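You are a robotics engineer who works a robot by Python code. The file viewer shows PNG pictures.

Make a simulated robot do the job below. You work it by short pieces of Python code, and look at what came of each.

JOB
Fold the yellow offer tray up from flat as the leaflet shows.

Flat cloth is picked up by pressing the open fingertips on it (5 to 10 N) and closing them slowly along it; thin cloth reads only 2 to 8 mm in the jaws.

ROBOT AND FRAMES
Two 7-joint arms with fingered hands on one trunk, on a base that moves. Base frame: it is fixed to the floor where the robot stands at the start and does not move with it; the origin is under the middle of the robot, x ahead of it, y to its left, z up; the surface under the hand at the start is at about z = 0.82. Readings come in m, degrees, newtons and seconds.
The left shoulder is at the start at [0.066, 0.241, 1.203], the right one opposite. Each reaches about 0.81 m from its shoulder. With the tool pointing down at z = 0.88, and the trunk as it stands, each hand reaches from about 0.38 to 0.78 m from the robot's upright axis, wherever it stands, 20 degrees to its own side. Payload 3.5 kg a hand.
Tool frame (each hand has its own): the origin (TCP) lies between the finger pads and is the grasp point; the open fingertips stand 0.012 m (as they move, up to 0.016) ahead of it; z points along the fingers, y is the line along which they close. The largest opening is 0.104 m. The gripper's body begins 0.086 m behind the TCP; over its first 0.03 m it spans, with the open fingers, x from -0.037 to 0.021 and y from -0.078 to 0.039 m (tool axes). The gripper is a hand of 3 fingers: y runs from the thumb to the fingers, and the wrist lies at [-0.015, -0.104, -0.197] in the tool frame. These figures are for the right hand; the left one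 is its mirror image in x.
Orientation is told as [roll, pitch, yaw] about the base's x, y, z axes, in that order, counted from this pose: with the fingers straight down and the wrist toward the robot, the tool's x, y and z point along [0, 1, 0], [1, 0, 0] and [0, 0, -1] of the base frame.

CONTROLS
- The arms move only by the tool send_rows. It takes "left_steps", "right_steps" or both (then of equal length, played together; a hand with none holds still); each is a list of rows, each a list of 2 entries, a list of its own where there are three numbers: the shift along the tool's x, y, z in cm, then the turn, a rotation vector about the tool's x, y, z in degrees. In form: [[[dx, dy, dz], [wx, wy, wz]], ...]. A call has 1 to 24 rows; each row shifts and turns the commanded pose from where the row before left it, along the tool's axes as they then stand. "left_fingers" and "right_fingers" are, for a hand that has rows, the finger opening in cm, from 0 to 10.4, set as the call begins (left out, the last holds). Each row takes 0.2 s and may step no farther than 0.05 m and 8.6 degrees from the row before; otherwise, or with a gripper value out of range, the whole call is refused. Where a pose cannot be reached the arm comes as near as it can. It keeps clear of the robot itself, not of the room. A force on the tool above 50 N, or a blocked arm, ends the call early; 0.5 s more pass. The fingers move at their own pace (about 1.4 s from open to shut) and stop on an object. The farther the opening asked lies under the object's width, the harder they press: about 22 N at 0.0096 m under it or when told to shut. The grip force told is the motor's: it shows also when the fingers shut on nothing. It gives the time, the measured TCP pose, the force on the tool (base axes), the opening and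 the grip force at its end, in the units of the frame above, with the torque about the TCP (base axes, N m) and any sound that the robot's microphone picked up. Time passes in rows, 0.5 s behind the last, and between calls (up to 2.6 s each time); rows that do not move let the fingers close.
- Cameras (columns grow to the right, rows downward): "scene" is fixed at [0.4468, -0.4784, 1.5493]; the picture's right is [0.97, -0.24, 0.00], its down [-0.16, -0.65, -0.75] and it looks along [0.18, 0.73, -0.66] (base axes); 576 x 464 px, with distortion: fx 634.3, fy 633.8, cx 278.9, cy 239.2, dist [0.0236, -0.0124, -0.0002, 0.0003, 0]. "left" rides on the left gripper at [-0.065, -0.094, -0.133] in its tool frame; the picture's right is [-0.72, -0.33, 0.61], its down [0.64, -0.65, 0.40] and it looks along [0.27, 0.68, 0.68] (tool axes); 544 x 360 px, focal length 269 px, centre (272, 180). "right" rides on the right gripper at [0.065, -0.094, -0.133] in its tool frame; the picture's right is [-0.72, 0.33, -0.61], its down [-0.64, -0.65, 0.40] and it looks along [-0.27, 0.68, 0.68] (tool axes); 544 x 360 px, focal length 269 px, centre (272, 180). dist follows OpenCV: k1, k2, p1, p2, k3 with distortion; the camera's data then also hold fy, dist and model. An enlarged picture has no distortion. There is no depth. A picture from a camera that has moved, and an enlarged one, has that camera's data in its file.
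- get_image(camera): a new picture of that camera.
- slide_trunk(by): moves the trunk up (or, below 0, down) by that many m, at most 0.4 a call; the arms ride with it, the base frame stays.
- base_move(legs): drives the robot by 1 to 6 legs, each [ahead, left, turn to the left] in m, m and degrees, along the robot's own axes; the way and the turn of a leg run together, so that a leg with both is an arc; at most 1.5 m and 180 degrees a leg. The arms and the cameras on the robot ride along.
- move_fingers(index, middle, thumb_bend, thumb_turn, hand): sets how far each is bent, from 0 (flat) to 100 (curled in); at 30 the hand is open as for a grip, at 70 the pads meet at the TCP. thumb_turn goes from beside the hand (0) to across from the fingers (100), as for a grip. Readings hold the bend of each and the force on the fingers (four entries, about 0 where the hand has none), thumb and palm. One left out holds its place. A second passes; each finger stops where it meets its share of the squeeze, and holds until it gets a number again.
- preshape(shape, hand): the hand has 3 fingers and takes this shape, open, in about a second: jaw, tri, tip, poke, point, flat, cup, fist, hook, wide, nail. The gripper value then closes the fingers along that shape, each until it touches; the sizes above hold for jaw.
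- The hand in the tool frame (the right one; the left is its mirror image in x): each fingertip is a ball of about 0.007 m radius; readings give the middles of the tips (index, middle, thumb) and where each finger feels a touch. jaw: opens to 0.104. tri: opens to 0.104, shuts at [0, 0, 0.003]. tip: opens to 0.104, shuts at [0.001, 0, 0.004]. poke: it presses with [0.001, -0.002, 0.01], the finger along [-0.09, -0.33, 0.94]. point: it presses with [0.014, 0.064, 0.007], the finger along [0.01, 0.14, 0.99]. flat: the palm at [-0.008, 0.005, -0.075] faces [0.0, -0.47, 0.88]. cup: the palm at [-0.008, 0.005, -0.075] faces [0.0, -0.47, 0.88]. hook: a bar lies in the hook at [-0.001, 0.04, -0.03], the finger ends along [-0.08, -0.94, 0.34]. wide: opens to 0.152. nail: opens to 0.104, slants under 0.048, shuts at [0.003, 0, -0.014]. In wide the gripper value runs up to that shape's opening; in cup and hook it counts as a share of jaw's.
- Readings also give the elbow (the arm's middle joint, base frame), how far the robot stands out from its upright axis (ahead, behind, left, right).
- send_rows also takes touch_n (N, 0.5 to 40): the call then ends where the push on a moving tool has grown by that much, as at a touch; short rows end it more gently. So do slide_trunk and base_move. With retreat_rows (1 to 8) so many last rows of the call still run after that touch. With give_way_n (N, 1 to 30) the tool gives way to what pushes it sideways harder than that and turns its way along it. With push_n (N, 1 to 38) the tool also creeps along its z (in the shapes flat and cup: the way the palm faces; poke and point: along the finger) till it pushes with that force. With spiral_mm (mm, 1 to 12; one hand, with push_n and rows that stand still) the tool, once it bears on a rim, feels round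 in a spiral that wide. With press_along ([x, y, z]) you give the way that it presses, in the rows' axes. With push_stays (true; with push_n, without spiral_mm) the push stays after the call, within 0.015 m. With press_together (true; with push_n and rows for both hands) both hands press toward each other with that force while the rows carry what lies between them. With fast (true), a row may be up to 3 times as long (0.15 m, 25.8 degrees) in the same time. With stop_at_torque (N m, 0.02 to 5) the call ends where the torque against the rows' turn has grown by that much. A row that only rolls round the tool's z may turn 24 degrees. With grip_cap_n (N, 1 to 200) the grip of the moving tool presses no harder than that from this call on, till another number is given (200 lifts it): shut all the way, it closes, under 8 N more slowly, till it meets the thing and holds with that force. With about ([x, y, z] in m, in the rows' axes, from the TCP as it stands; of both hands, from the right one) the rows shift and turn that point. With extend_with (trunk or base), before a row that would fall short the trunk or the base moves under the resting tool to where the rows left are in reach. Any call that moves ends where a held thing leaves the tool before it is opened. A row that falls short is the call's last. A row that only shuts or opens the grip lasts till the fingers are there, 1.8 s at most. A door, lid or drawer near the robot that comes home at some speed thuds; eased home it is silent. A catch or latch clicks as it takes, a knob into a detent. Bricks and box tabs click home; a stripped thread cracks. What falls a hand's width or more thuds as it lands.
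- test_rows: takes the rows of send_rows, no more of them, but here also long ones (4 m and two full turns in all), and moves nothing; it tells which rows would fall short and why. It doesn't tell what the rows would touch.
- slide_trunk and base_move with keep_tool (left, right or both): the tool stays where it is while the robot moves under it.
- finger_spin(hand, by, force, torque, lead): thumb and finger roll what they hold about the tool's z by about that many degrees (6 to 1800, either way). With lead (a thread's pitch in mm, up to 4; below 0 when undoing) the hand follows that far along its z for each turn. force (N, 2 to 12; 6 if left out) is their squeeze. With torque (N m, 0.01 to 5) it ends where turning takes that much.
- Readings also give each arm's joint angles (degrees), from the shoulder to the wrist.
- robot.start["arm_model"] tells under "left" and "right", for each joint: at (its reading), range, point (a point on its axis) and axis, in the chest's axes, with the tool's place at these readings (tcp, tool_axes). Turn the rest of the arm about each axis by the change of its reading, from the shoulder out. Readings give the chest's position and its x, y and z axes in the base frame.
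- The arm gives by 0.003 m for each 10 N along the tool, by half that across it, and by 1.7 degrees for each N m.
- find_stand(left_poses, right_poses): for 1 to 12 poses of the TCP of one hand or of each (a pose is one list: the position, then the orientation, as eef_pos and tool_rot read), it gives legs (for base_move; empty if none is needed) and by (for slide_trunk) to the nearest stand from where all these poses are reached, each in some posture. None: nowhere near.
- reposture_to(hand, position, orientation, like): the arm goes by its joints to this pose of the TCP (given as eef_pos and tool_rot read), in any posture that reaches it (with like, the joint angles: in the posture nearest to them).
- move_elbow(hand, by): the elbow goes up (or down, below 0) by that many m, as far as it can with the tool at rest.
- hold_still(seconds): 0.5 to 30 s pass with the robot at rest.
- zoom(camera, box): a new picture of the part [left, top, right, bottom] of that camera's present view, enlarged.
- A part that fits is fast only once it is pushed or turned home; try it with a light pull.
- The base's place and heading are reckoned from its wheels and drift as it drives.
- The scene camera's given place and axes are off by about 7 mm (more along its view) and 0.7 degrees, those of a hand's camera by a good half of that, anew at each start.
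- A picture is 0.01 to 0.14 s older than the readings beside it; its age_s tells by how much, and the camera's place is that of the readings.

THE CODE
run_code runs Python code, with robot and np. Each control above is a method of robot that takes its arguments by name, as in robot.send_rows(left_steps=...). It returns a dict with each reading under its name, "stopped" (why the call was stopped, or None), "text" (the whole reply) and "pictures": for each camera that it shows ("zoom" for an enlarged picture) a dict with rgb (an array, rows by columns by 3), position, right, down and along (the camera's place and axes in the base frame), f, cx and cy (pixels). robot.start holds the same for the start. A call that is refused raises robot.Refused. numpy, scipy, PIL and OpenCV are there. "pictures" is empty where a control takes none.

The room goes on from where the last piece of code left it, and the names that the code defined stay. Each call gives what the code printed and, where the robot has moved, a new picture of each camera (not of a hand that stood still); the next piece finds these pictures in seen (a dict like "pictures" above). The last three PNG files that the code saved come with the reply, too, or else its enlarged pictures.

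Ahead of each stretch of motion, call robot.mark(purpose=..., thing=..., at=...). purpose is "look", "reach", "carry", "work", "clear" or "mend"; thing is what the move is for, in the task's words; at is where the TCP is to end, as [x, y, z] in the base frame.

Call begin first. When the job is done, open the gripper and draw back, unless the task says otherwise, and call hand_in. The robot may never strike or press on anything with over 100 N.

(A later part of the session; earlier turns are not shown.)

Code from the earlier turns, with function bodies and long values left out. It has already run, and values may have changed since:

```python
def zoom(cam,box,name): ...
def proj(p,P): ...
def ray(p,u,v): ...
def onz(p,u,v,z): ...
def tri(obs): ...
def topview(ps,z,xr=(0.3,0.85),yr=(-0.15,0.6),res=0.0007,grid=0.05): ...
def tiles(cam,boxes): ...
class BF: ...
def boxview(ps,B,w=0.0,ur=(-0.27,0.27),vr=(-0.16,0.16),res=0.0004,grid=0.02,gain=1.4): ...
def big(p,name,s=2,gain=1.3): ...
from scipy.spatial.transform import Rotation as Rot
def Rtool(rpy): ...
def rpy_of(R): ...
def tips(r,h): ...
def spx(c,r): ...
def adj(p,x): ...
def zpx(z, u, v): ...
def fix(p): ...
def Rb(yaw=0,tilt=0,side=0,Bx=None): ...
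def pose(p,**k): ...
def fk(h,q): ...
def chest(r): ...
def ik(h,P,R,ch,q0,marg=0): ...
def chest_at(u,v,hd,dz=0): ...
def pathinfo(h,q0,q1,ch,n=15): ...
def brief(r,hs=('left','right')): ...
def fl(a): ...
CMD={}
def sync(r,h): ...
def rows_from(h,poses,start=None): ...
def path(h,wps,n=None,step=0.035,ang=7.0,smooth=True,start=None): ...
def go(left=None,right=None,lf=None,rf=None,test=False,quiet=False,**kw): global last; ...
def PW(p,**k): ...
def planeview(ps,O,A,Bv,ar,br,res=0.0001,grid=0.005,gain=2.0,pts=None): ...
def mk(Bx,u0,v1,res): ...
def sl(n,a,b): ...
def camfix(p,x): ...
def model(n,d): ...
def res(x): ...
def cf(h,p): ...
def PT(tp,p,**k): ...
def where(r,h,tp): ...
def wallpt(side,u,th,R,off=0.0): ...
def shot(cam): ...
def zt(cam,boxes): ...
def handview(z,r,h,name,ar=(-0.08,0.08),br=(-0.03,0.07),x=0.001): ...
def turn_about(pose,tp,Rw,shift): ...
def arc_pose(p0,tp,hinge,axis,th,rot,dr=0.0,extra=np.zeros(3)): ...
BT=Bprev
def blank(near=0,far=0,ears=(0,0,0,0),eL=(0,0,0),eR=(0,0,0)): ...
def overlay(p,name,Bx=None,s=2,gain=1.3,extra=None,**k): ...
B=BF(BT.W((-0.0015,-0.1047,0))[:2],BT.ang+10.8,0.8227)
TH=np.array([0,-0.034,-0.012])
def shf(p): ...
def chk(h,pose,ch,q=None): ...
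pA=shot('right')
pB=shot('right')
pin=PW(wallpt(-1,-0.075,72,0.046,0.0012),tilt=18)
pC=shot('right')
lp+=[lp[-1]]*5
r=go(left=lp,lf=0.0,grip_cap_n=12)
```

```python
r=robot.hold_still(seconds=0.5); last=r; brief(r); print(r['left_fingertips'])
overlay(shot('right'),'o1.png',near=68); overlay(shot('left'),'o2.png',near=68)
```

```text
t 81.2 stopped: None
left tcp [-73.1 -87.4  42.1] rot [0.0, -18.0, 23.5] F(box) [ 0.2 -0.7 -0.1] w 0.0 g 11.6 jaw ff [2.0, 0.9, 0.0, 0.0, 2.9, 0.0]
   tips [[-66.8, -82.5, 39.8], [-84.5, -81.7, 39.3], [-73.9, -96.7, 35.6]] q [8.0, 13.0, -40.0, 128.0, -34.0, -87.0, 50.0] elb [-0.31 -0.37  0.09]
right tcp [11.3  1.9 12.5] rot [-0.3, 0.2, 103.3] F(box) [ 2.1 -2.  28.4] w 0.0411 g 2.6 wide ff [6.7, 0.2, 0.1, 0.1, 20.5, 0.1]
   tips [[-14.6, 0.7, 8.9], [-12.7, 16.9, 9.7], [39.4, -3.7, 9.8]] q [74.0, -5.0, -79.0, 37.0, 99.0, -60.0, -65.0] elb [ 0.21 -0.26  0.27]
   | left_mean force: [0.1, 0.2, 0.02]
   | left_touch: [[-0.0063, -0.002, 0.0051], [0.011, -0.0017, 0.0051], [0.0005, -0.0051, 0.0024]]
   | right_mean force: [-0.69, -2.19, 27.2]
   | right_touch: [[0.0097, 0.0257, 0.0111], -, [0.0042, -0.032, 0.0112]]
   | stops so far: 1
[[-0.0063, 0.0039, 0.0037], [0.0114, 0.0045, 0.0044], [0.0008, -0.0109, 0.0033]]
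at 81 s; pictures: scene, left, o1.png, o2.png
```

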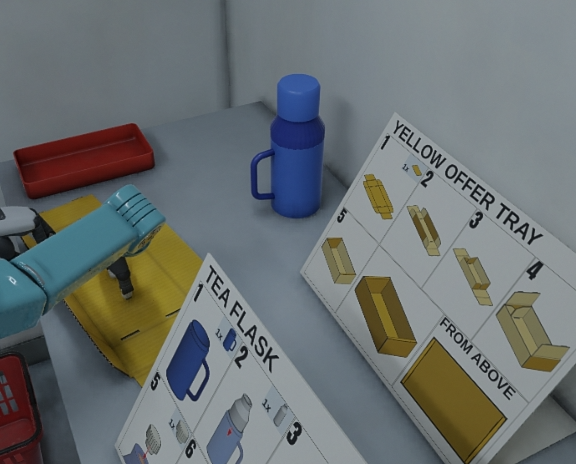

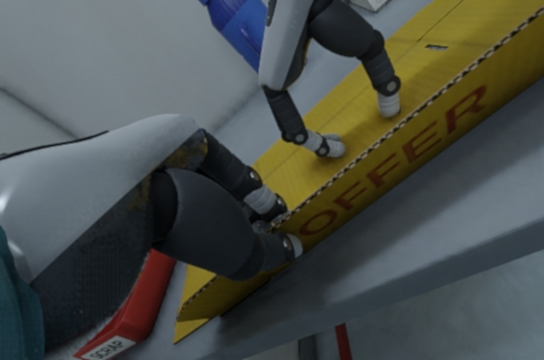

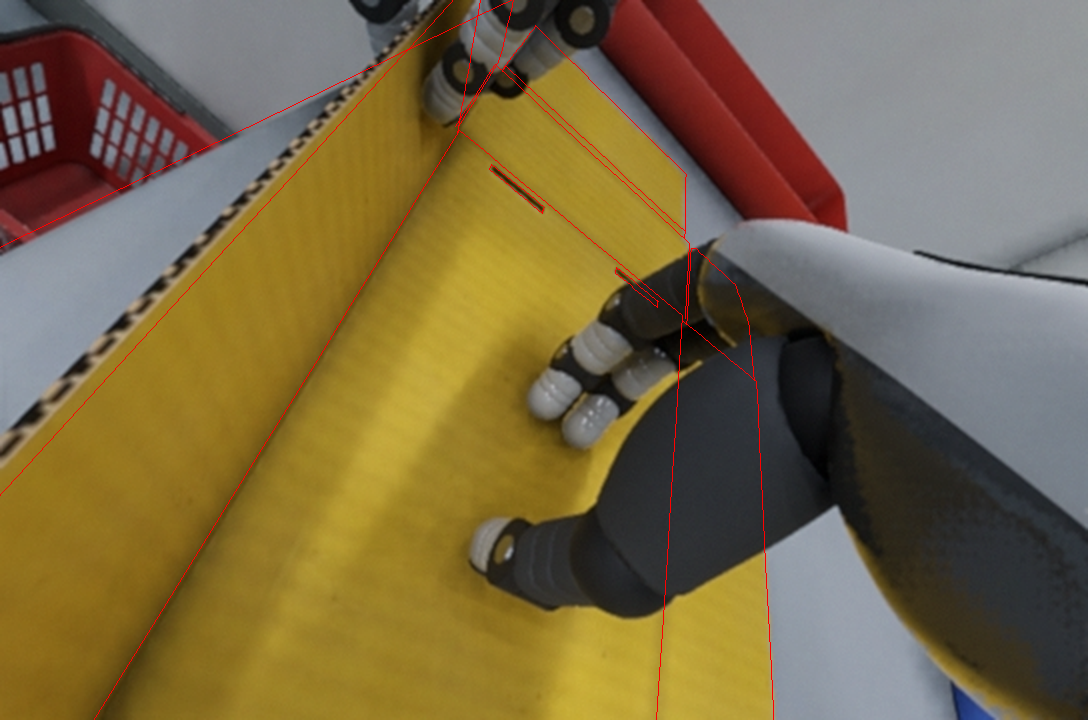

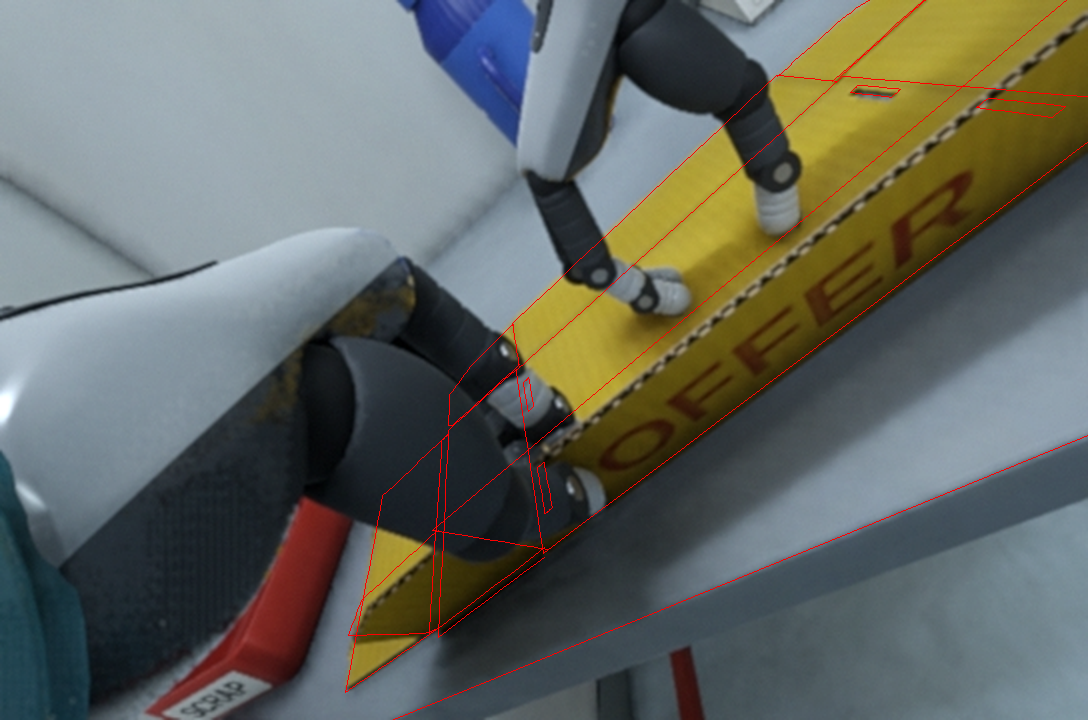

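```python
Bf=BF(BT.W((-0.006,-0.191,0))[:2],BT.ang,0.8227)
def carry(pose,Ba,Bb):
    M=Bb.R@Ba.R.T; return (Bb.c+M@(pose[0]-Ba.c),M@pose[1])
def blend(Ba,Bb,s): return BF((Ba.c+(Bb.c-Ba.c)*s)[:2],Ba.ang+(Bb.ang-Ba.ang)*s,0.8227)
pL=CMD['left']
ss=[0,0,0]+list(0.5-0.5*np.cos(np.linspace(0,np.pi,13)[1:]))
lp=[carry(pL,B,blend(B,Bf,s_)) for s_ in ss]
FB=np.array([-0.002,0.030,0.0038])
sync(last,'right')
Rh=(Bf.W((0.05,0.152,0.035))-Rb(tilt=-23,Bx=Bf)@FB,Rb(tilt=-23,Bx=Bf))
rp=[(CMD['right'][0]+B.w*0.012,CMD['right'][1])]
rp+=path('right',[(CMD['right'][0]+B.w*0.04+B.v*0.008,Rb(yaw=68)),Rh],n=14,start=rp[0])
go(lp,rp,test=True)
```

```text
every row is in reach
left fingertips at the last pose, as now bent (base frame): [[0.196, 0.331, 0.863], [0.193, 0.348, 0.863], [0.181, 0.334, 0.859]]
right fingertips at the last pose, as now bent (base frame): [[0.442, 0.271, 0.845], [0.446, 0.254, 0.845], [0.394, 0.255, 0.867]]
at 81 s; pictures: scene
```

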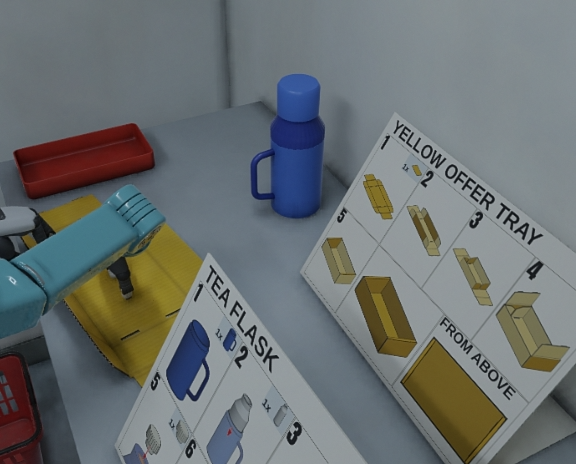

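```python
robot.mark(purpose='carry',thing='draw the blank straight to overhang the table edge',at=fl(lp[-1][0]))
r=go(lp,rp,rf=4.6,grip_cap_n=200,quiet=True)
Bold=B; B=Bf; brief(r); sync(r,'right'); print(r['right_fingertips'])
overlay(shot('right'),'o1.png',near=65); overlay(shot('left'),'o2.png',near=65)
TSn=zt('scene',[(x,y,x+125,y+100) for x in (0,100) for y in (180,265,350)])
boxview(TSn,B,ur=(-0.32,0.32),vr=(-0.14,0.18),res=0.0005).save('ts.png')
```

```text
t 85.1 stopped: None
left tcp [-74.9 -84.5  41.9] rot [0.0, -17.9, 13.0] F(box) [0.7 0.8 0.3] w 0.0 g 21.3 jaw ff [13.8, 6.0, 0.0, 0.0, 19.4, 0.1]
   tips [[-69.6, -81.5, 38.3], [-85.0, -81.1, 39.5], [-75.0, -92.7, 35.6]] q [-5.0, 27.0, -41.0, 143.0, -32.0, -80.0, 50.0] elb [-0.3 -0.4  0.1]
right tcp [ 50.6 124.   35.4] rot [0.1, 23.4, 12.8] F(box) [0.2 0.3 0.4] w 0.046 g 0.0 wide ff [0.0, 0.0, 0.1, 0.1, 0.1, 0.1]
   tips [[44.2, 149.3, 19.7], [62.3, 149.8, 19.8], [50.3, 94.7, 44.8]] q [85.0, -13.0, -96.0, 31.0, 76.0, -68.0, 44.0] elb [ 0.22 -0.12  0.32]
   | left_touch: [[-0.0053, -0.0018, 0.0046], [0.0098, -0.0022, 0.0037], [-0.0003, -0.0069, 0.0014]]
   | left joints allow a turn about the tool's z of: [10.0, -20.0]
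   | right joints allow a turn about the tool's z of: [10.0, -40.0]
   | stops so far: 1
[[0.0063, 0.0295, 0.0044], [-0.0119, 0.0298, 0.0041], [0.0004, -0.0306, 0.003]]
at 85 s; pictures: scene, right, left, o1.png, o2.png, ts.png
```

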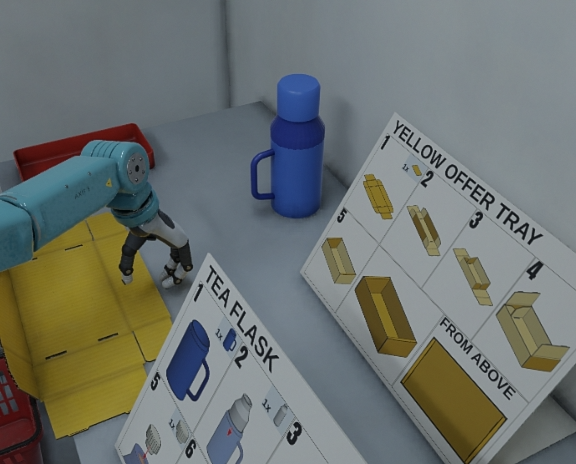

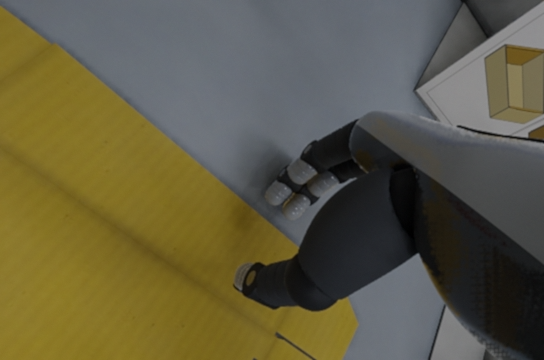

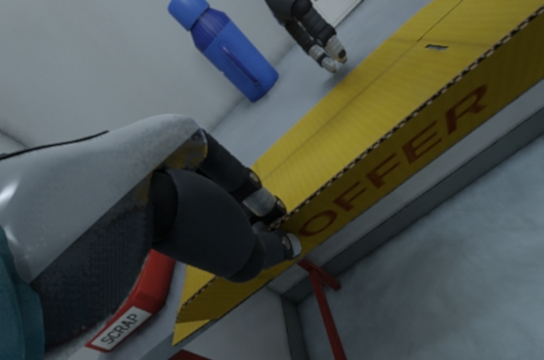

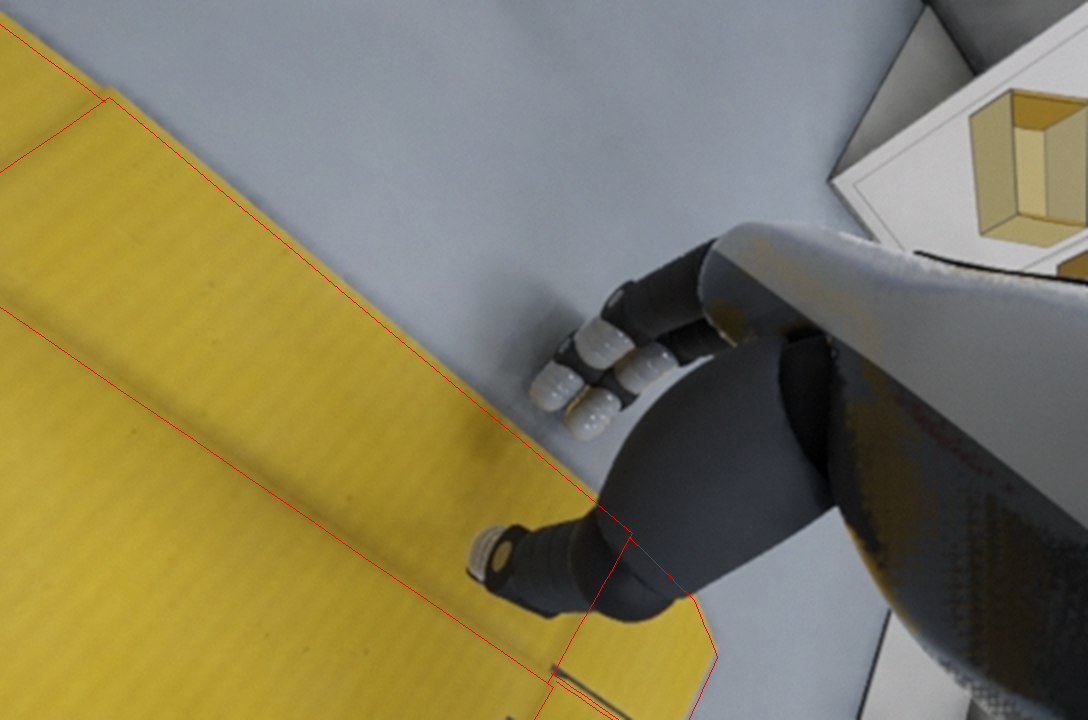

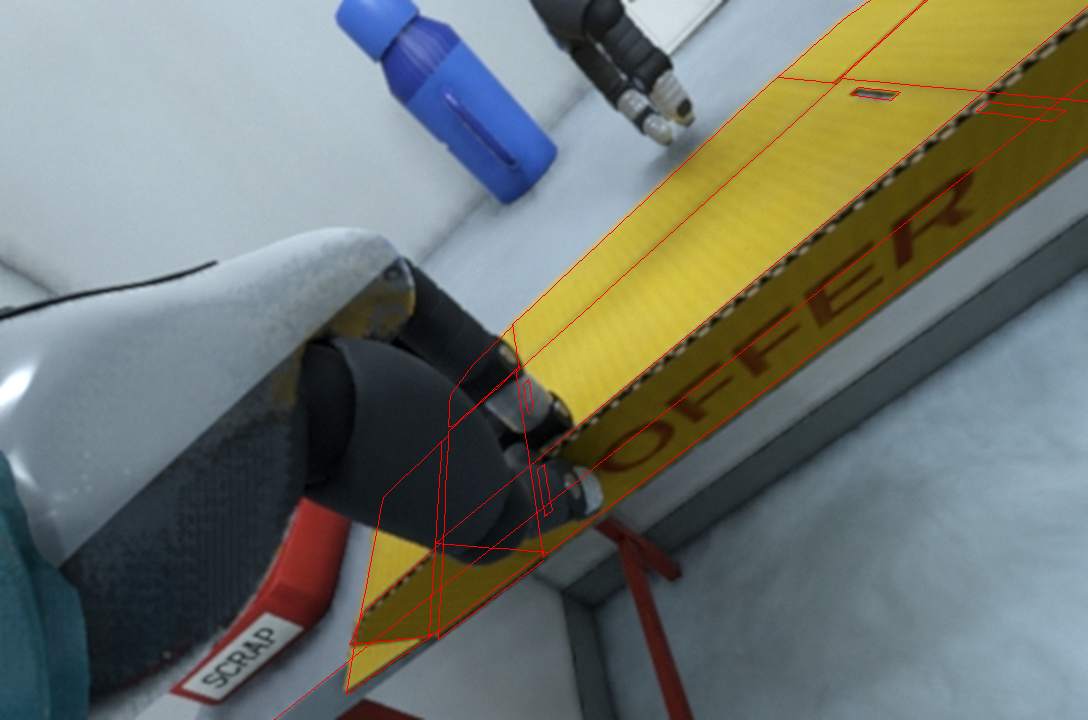

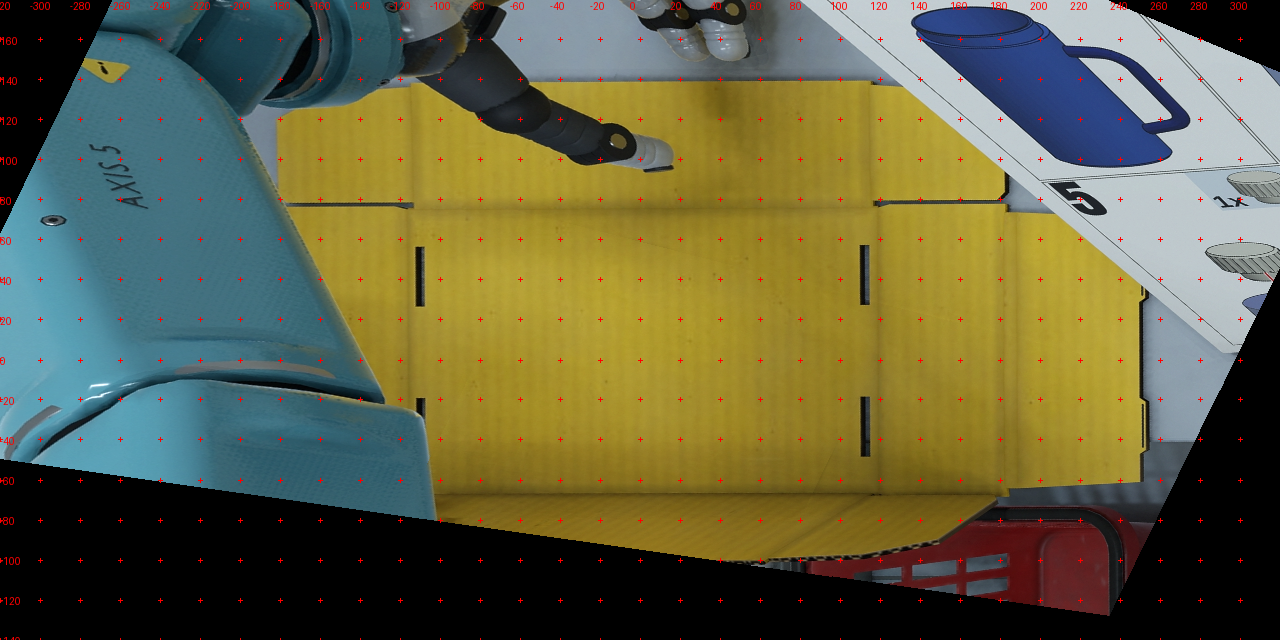

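```python
B=BF(B.W((0,0.002,0))[:2],B.ang,0.8227)
FB=np.array([-0.003,0.0297,0.0042])
E=B.W((0,-0.0455,-0.0025)); pL=CMD['left']; PT0=np.array([0,-0.003,0.004])
lp=[arc_pose(pL,PT0,E,B.u,th,-0.25*th) for th in (1.5,3.5,5.5,7.5,8.5)]
rp=path('right',[PT(FB,(0.052,0.147,0.0095),tilt=-23)],n=5)
go(lp,rp,test=True)
robot.mark(purpose='work',thing='tip the blank so its far long wall lifts',at=fl(lp[-1][0]))
r=go(lp,rp)
def tiltB(B,deg):
    Bt=BF(B.c[:2],B.ang,0.8227); M=Rot.from_rotvec(B.u*np.radians(deg)).as_matrix(); Bt.R=M@B.R; Bt.c=E+M@(B.c-E); return Bt
overlay(shot('right'),'o1.png',Bx=tiltB(B,8.5),near=65); overlay(cf('scene',robot.zoom(camera='scene',box=[60,200,240,380])['pictures']['zoom']),'o2.png',Bx=tiltB(B,8.5),near=65)
```

```text
every row is in reach
left fingertips at the last pose, as now bent (base frame): [[0.189, 0.331, 0.855], [0.186, 0.345, 0.856], [0.176, 0.333, 0.853]]
right fingertips at the last pose, as now bent (base frame): [[0.445, 0.273, 0.832], [0.449, 0.256, 0.832], [0.392, 0.255, 0.857]]
t 86.4 stopped: None
left tcp [-75.4 -92.8  36.6] rot [-0.2, -15.8, 12.7] F(box) [-0.2  0.3  0.1] w 0.0 g 21.7 jaw ff [14.1, 6.4, 0.1, 0.0, 19.6, 0.0]
   tips [[-70.1, -89.9, 32.9], [-85.7, -90.3, 34.4], [-75.5, -101.1, 30.6]] q [-6.0, 27.0, -41.0, 143.0, -30.0, -81.0, 50.0] elb [-0.31 -0.4   0.11]
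right tcp [ 48.6 121.5  25.5] rot [-0.1, 22.9, 12.3] F(box) [-0.2  0.8  0.4] w 0.046 g 0.0 wide ff [0.1, 0.0, 0.1, 0.0, 0.0, 0.0]
   tips [[42.4, 147.0, 10.0], [60.6, 147.3, 10.1], [48.1, 92.2, 34.6]] q [84.0, -14.0, -96.0, 30.0, 75.0, -67.0, 44.0] elb [ 0.22 -0.12  0.31]
   | left_touch: [[-0.0054, -0.0024, 0.0043], [0.01, -0.0021, 0.003], [-0.0003, -0.0056, 0.0024]]
   | left joints allow a turn about the tool's z of: [10.0, -20.0]
   | right joints allow a turn about the tool's z of: [10.0, -30.0]
   | stops so far: 1
at 86 s; pictures: scene, right, left, o1.png, o2.png
```

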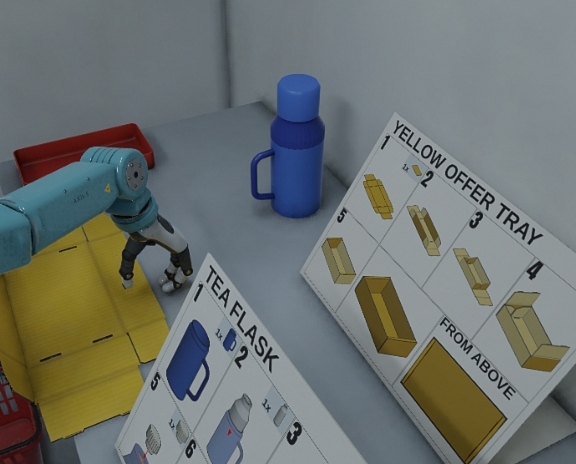

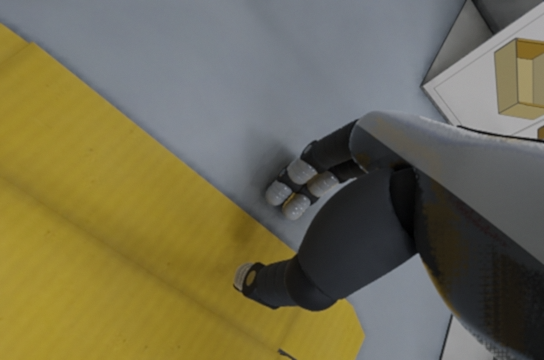

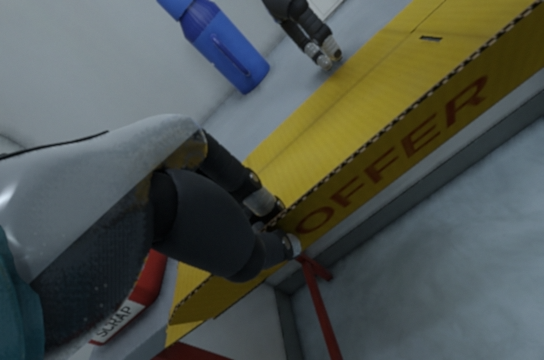

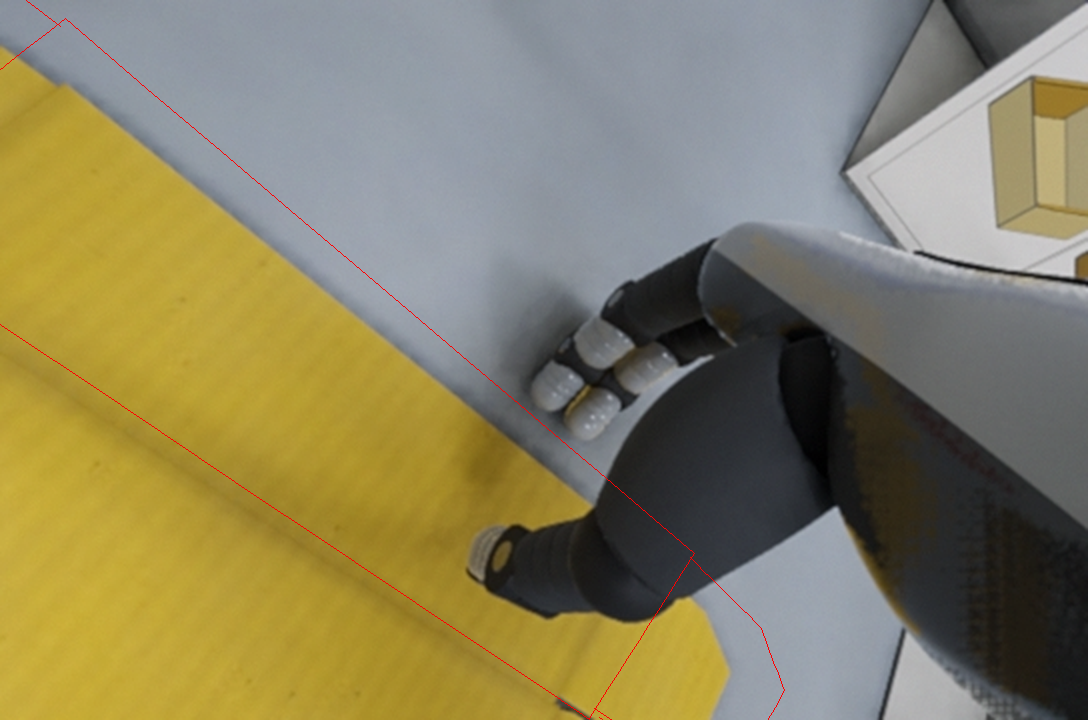

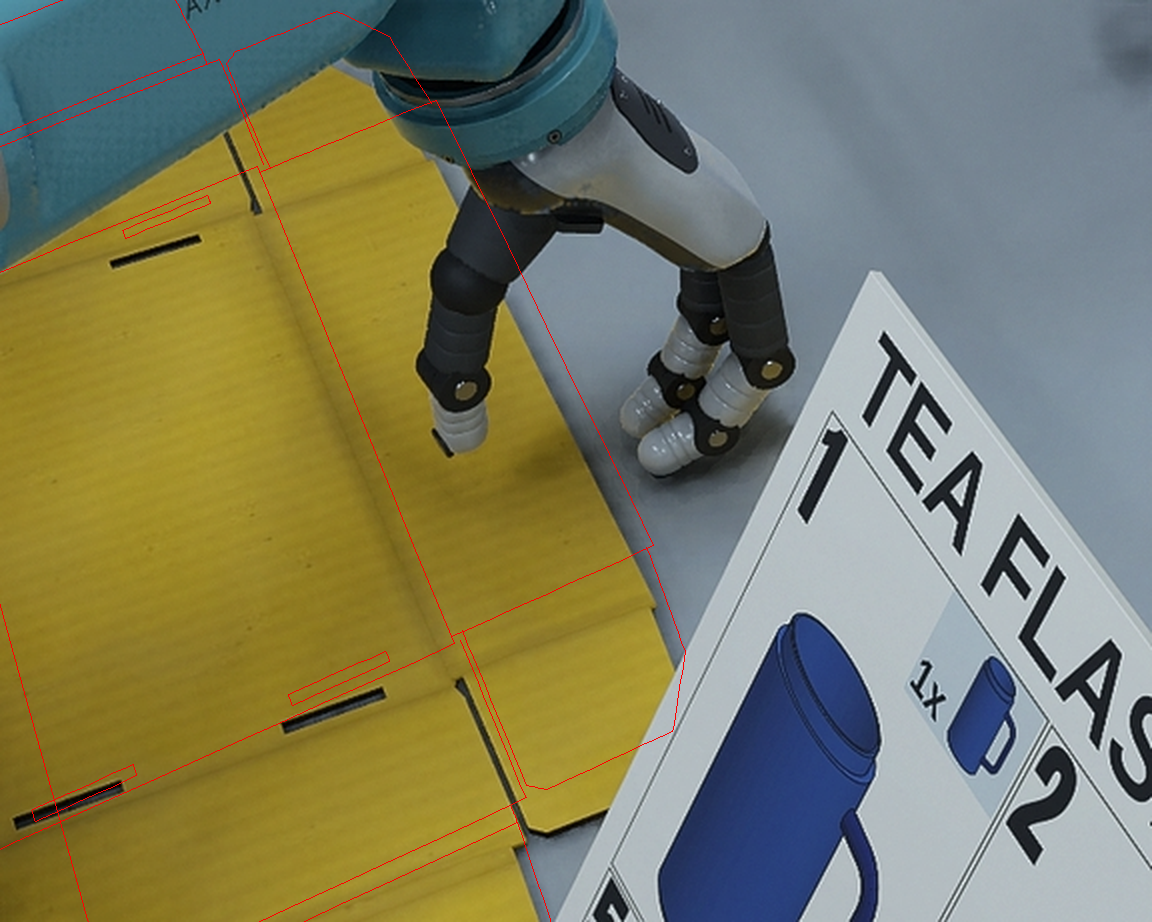

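```python
TSn=zt('scene',[(x,y,x+125,y+100) for x in (0,100) for y in (180,265,350)])
boxview(TSn,B,ur=(-0.32,0.32),vr=(-0.14,0.18),res=0.0005).save('ts.png')
TRn=zt('right',[(x,y,x+181,y+120) for x in (0,130,260) for y in (0,120,240)])
boxview(TRn,B,ur=(-0.15,0.25),vr=(0.0,0.16),res=0.0003,grid=0.01).save('tr.png')
overlay(shot('left'),'o2.png',Bx=BF(B.W((0,-0.006,0))[:2],B.ang,0.8227),near=60)
```

```text
at 86 s; pictures: ts.png, tr.png, o2.png
```

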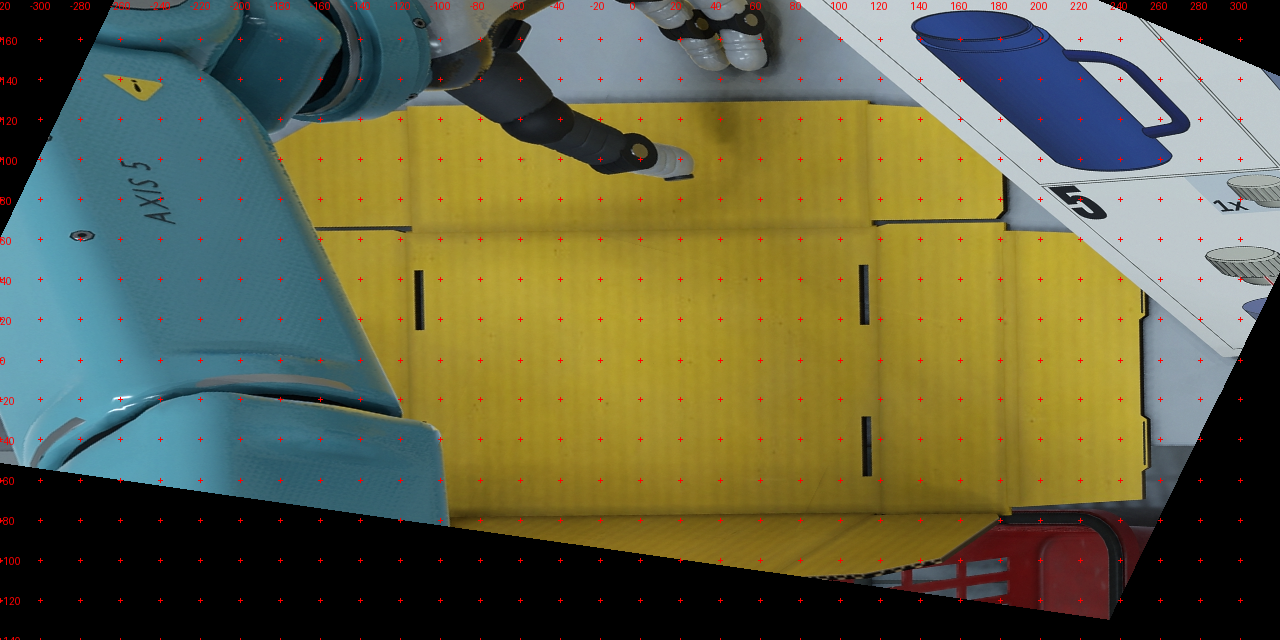

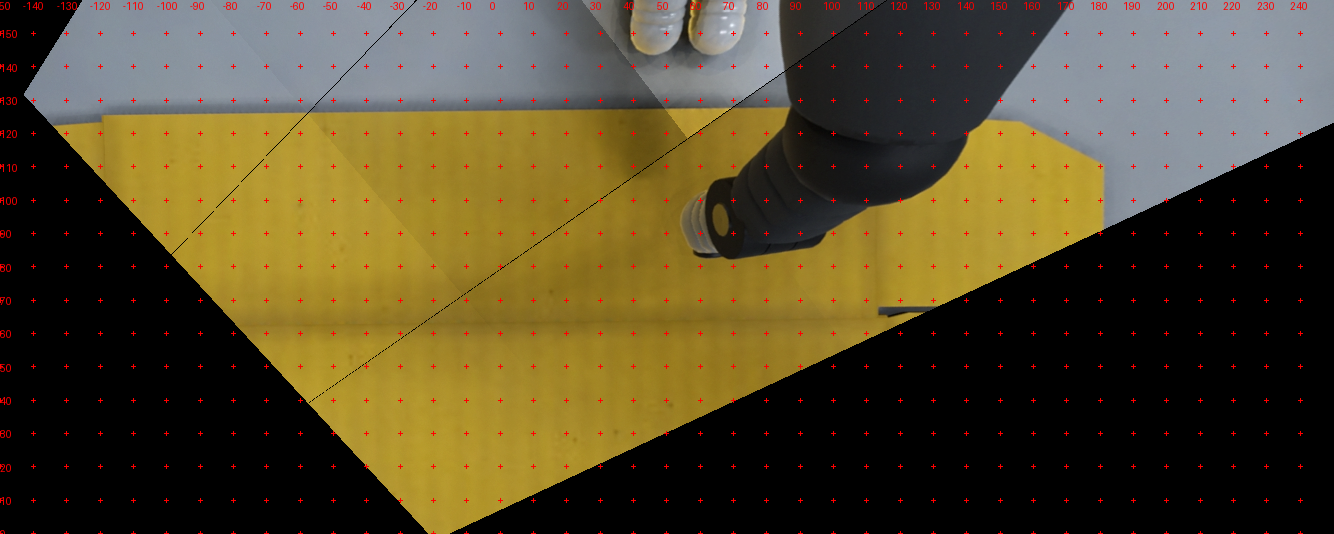

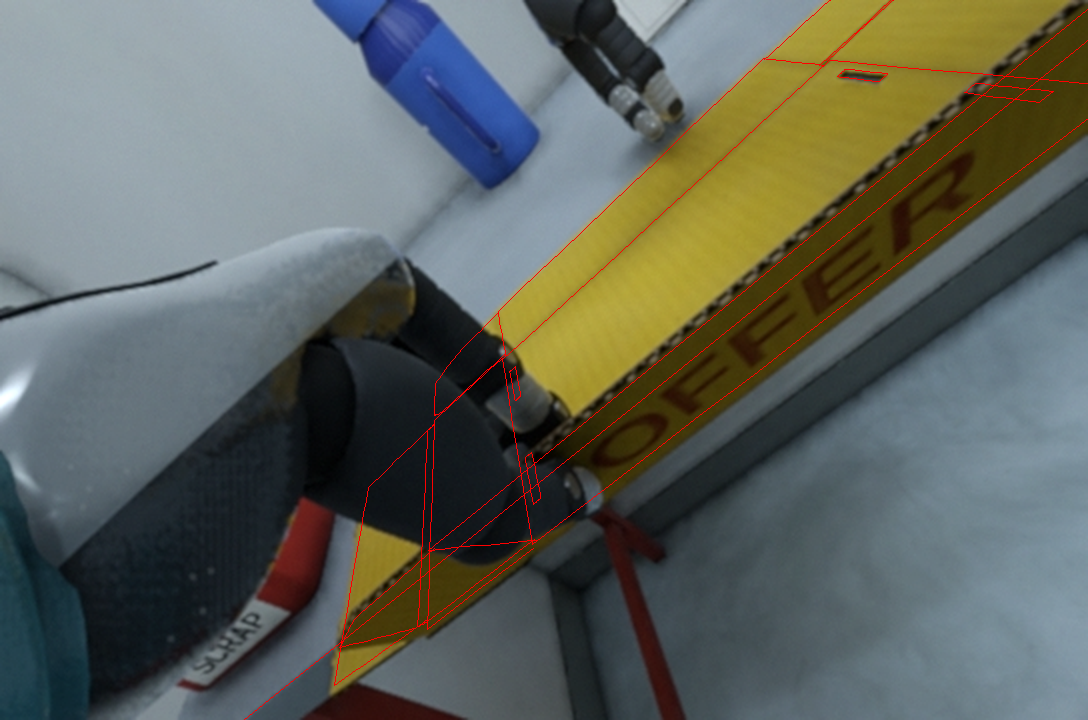

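```python
B=BF(B.W((0,-0.0075,0))[:2],B.ang+0.4,0.8227); E=B.W((0,-0.038,-0.0025))
pL=CMD['left']
lp=[(pL[0]-B.w*d-B.v*0.3*d,pL[1]) for d in(0.0013,0.0027,0.004,0.004,0.004)]
robot.mark(purpose='work',thing='tip the blank so its far long wall lifts',at=fl(lp[-1][0]))
r=go(lp); print(r['left_fingertips'])
TRn=zt('right',[(x,y,x+181,y+120) for x in (0,130,260) for y in (0,120,240)])
boxview(TRn,B,ur=(-0.15,0.25),vr=(0.0,0.16),res=0.0003,grid=0.01).save('tr.png')
overlay(cf('scene',robot.zoom(camera='scene',box=[40,200,240,440])['pictures']['zoom']),'o2.png',Bx=tiltB(B,0),near=65)
overlay(shot('left'),'o1.png',near=63)
```

```text
t 87.5 stopped: None
left tcp [-74.4 -85.9  32.5] rot [-0.2, -15.9, 12.7] F(box) [-0.4  0.2  3.2] w 0.0 g 21.8 jaw ff [15.4, 6.8, 0.1, 0.0, 20.9, 0.1]
   tips [[-69.1, -83.1, 28.8], [-86.1, -83.1, 30.2], [-74.6, -94.3, 26.5]] q [-6.0, 27.0, -41.0, 142.0, -30.0, -80.0, 51.0] elb [-0.31 -0.39  0.11]
right tcp [ 49.4 128.6  25.5] rot [-0.1, 22.9, 12.3] F(box) [ 0.5 -0.3 -0.4] w 0.046 g 0.0 wide ff [0.1, 0.0, 0.0, 0.1, 0.0, 0.0]
   tips [[43.4, 154.1, 10.0], [61.6, 154.3, 10.1], [48.7, 99.3, 34.6]] q [84.0, -14.0, -96.0, 30.0, 75.0, -67.0, 44.0] elb [ 0.22 -0.12  0.31]
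   | left_mean force: [0.47, -0.21, 1.54]
   | left_touch: [[-0.0052, -0.0027, 0.0045], [0.0108, -0.0023, 0.0037], [0.0001, -0.0058, 0.0015]]
   | right_mean force: [0.24, -0.15, 0.38]
   | left joints allow a turn about the tool's z of: [330.0, -20.0]
   | stops so far: 1
[[-0.0053, 0.0017, 0.0043], [0.0117, 0.002, 0.0029], [0.0002, -0.0097, 0.0035]]
at 88 s; pictures: scene, left, tr.png, o2.png, o1.png
```

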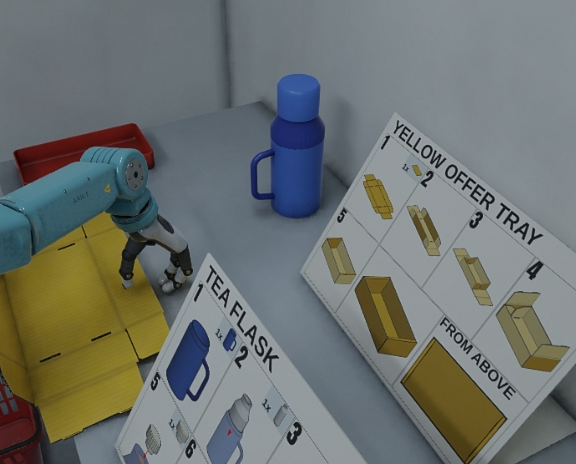

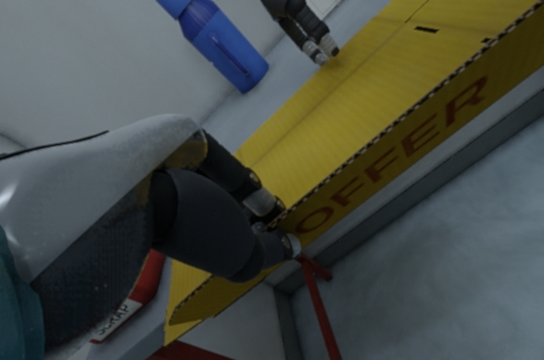

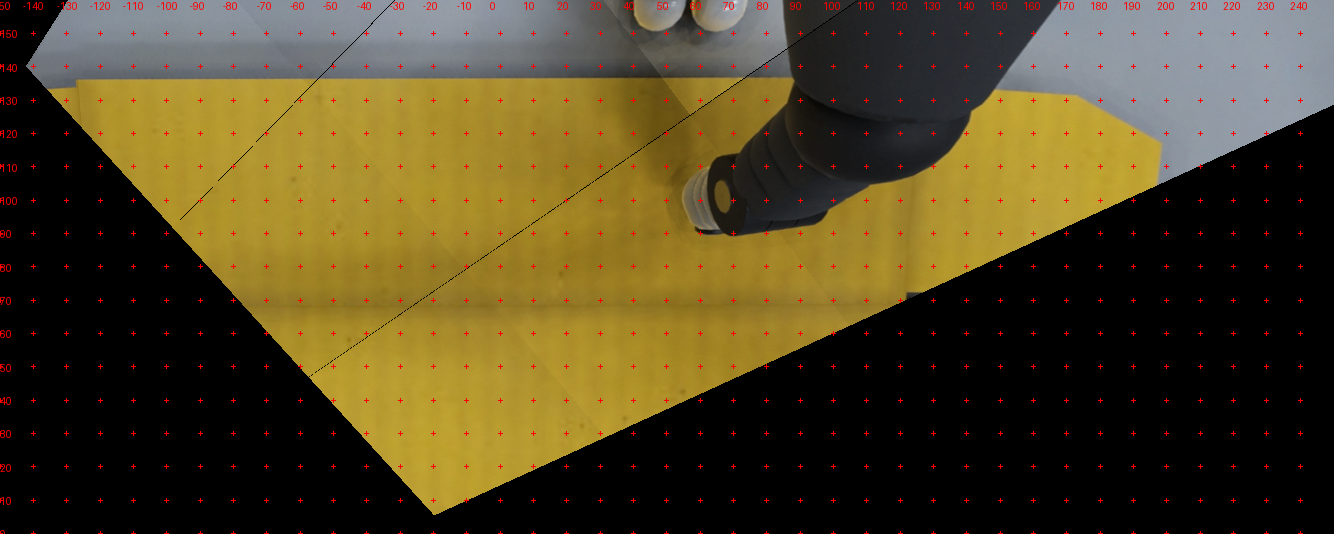

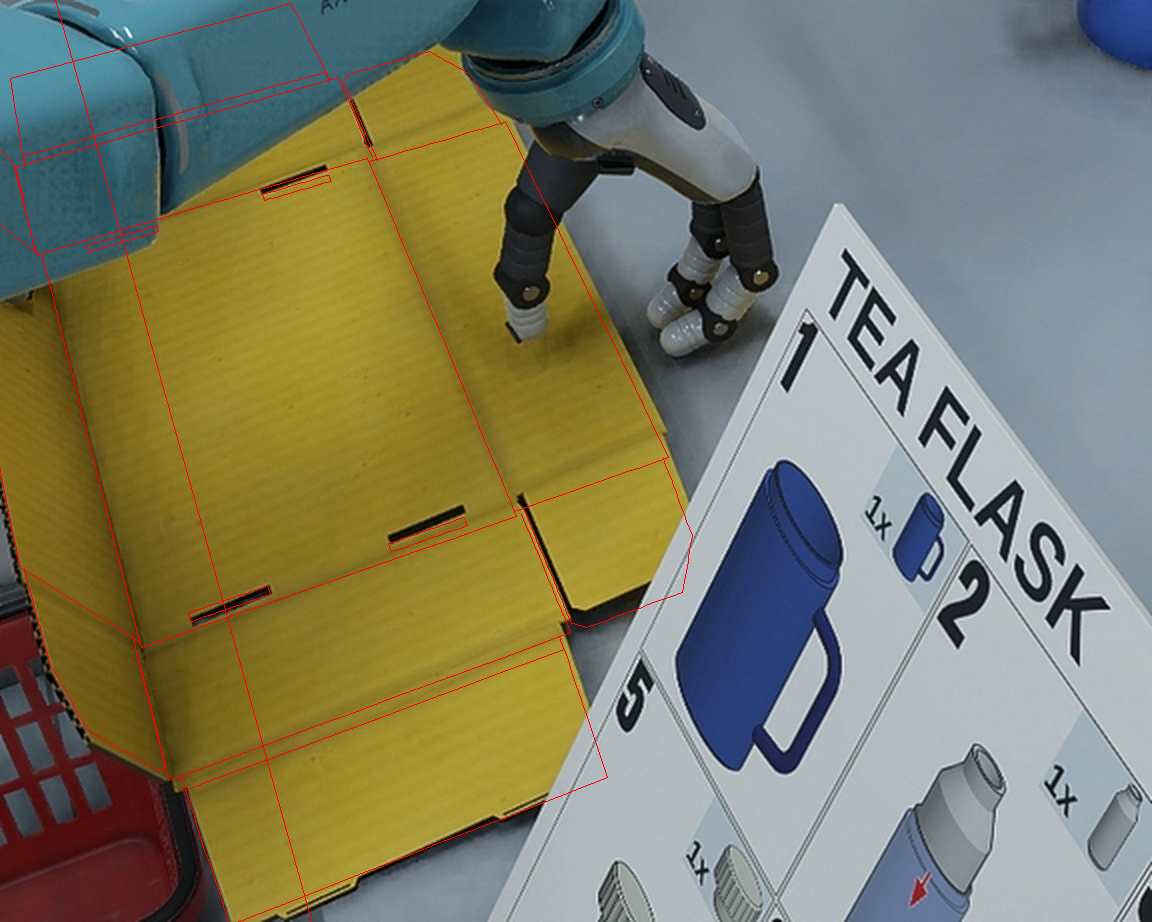

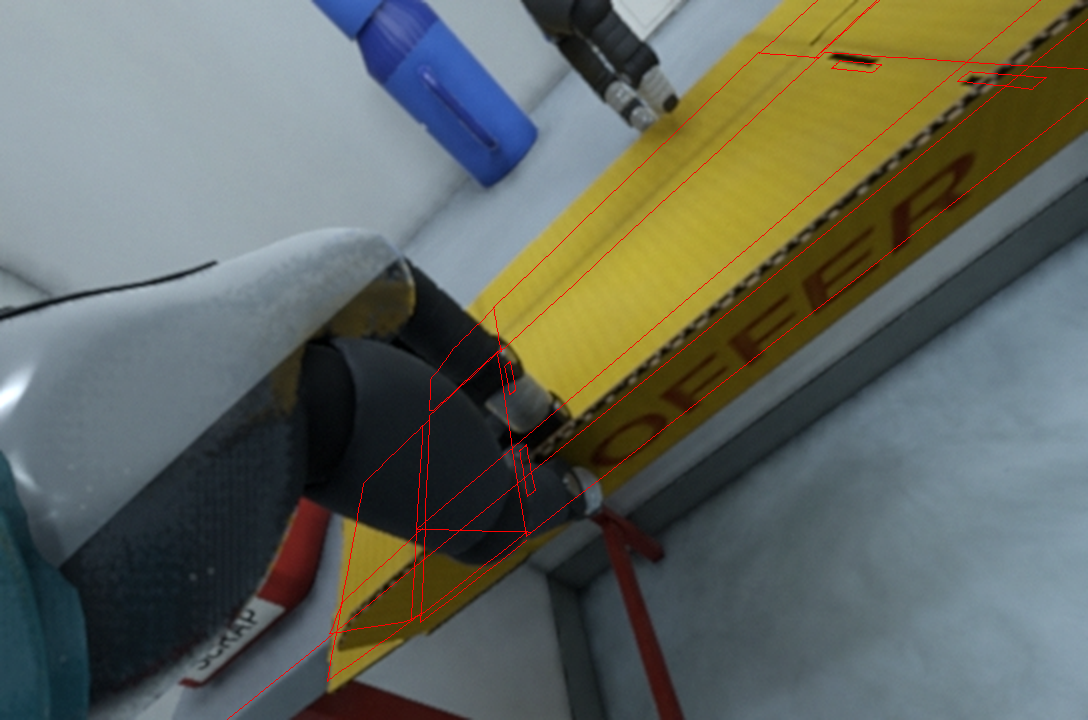

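```python
pL=CMD['left']
lp=[(pL[0]-B.w*d-B.v*0.3*d,pL[1]) for d in(0.0016,0.003,0.003,0.003,0.003,0.003)]
rp=[PT(FB,(0.052,v,0.0088),tilt=-23) for v in(0.152,0.148,0.141,0.134,0.128,0.1235)]
robot.mark(purpose='reach',thing='underside of the far long wall',at=fl(rp[-1][0]))
r=go(lp,rp)
TRn=zt('right',[(x,y,x+181,y+120) for x in (0,130,260) for y in (0,120,240)])
boxview(TRn,B,ur=(-0.15,0.25),vr=(0.0,0.16),res=0.0003,grid=0.01).save('tr.png')
overlay(cf('scene',robot.zoom(camera='scene',box=[90,220,220,350])['pictures']['zoom']),'o2.png',Bx=tiltB(B,8),near=65)
```

```text
t 89.2 stopped: None
left tcp [-75.2 -85.7  29.5] rot [-0.2, -15.8, 12.7] F(box) [-0.1 -1.1  1.8] w 0.0 g 22.5 jaw ff [15.5, 6.0, 0.1, 0.0, 20.6, 0.0]
   tips [[-69.8, -83.0, 25.8], [-86.0, -82.3, 26.8], [-75.4, -94.1, 23.5]] q [-6.0, 27.0, -41.0, 142.0, -31.0, -80.0, 51.0] elb [-0.31 -0.39  0.11]
right tcp [49.1 97.1 24.5] rot [-0.2, 22.8, 12.8] F(box) [ 0.1 -0.6 -0.7] w 0.046 g 0.1 wide ff [0.1, 0.1, 0.0, 0.1, 0.0, 0.1]
   tips [[42.9, 122.6, 9.0], [61.1, 122.9, 9.2], [48.7, 67.7, 33.6]] q [84.0, -5.0, -95.0, 51.0, 70.0, -70.0, 56.0] elb [ 0.26 -0.11  0.3 ]
   | left_touch: [[-0.005, -0.002, 0.0045], [0.0107, -0.0022, 0.0043], [0.0011, -0.0058, 0.0021]]
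   | left joints allow a turn about the tool's z of: [330.0, -20.0]
   | right joints allow a turn about the tool's z of: [30.0, -60.0]
   | stops so far: 1
at 89 s; pictures: scene, right, left, tr.png, o2.png
```

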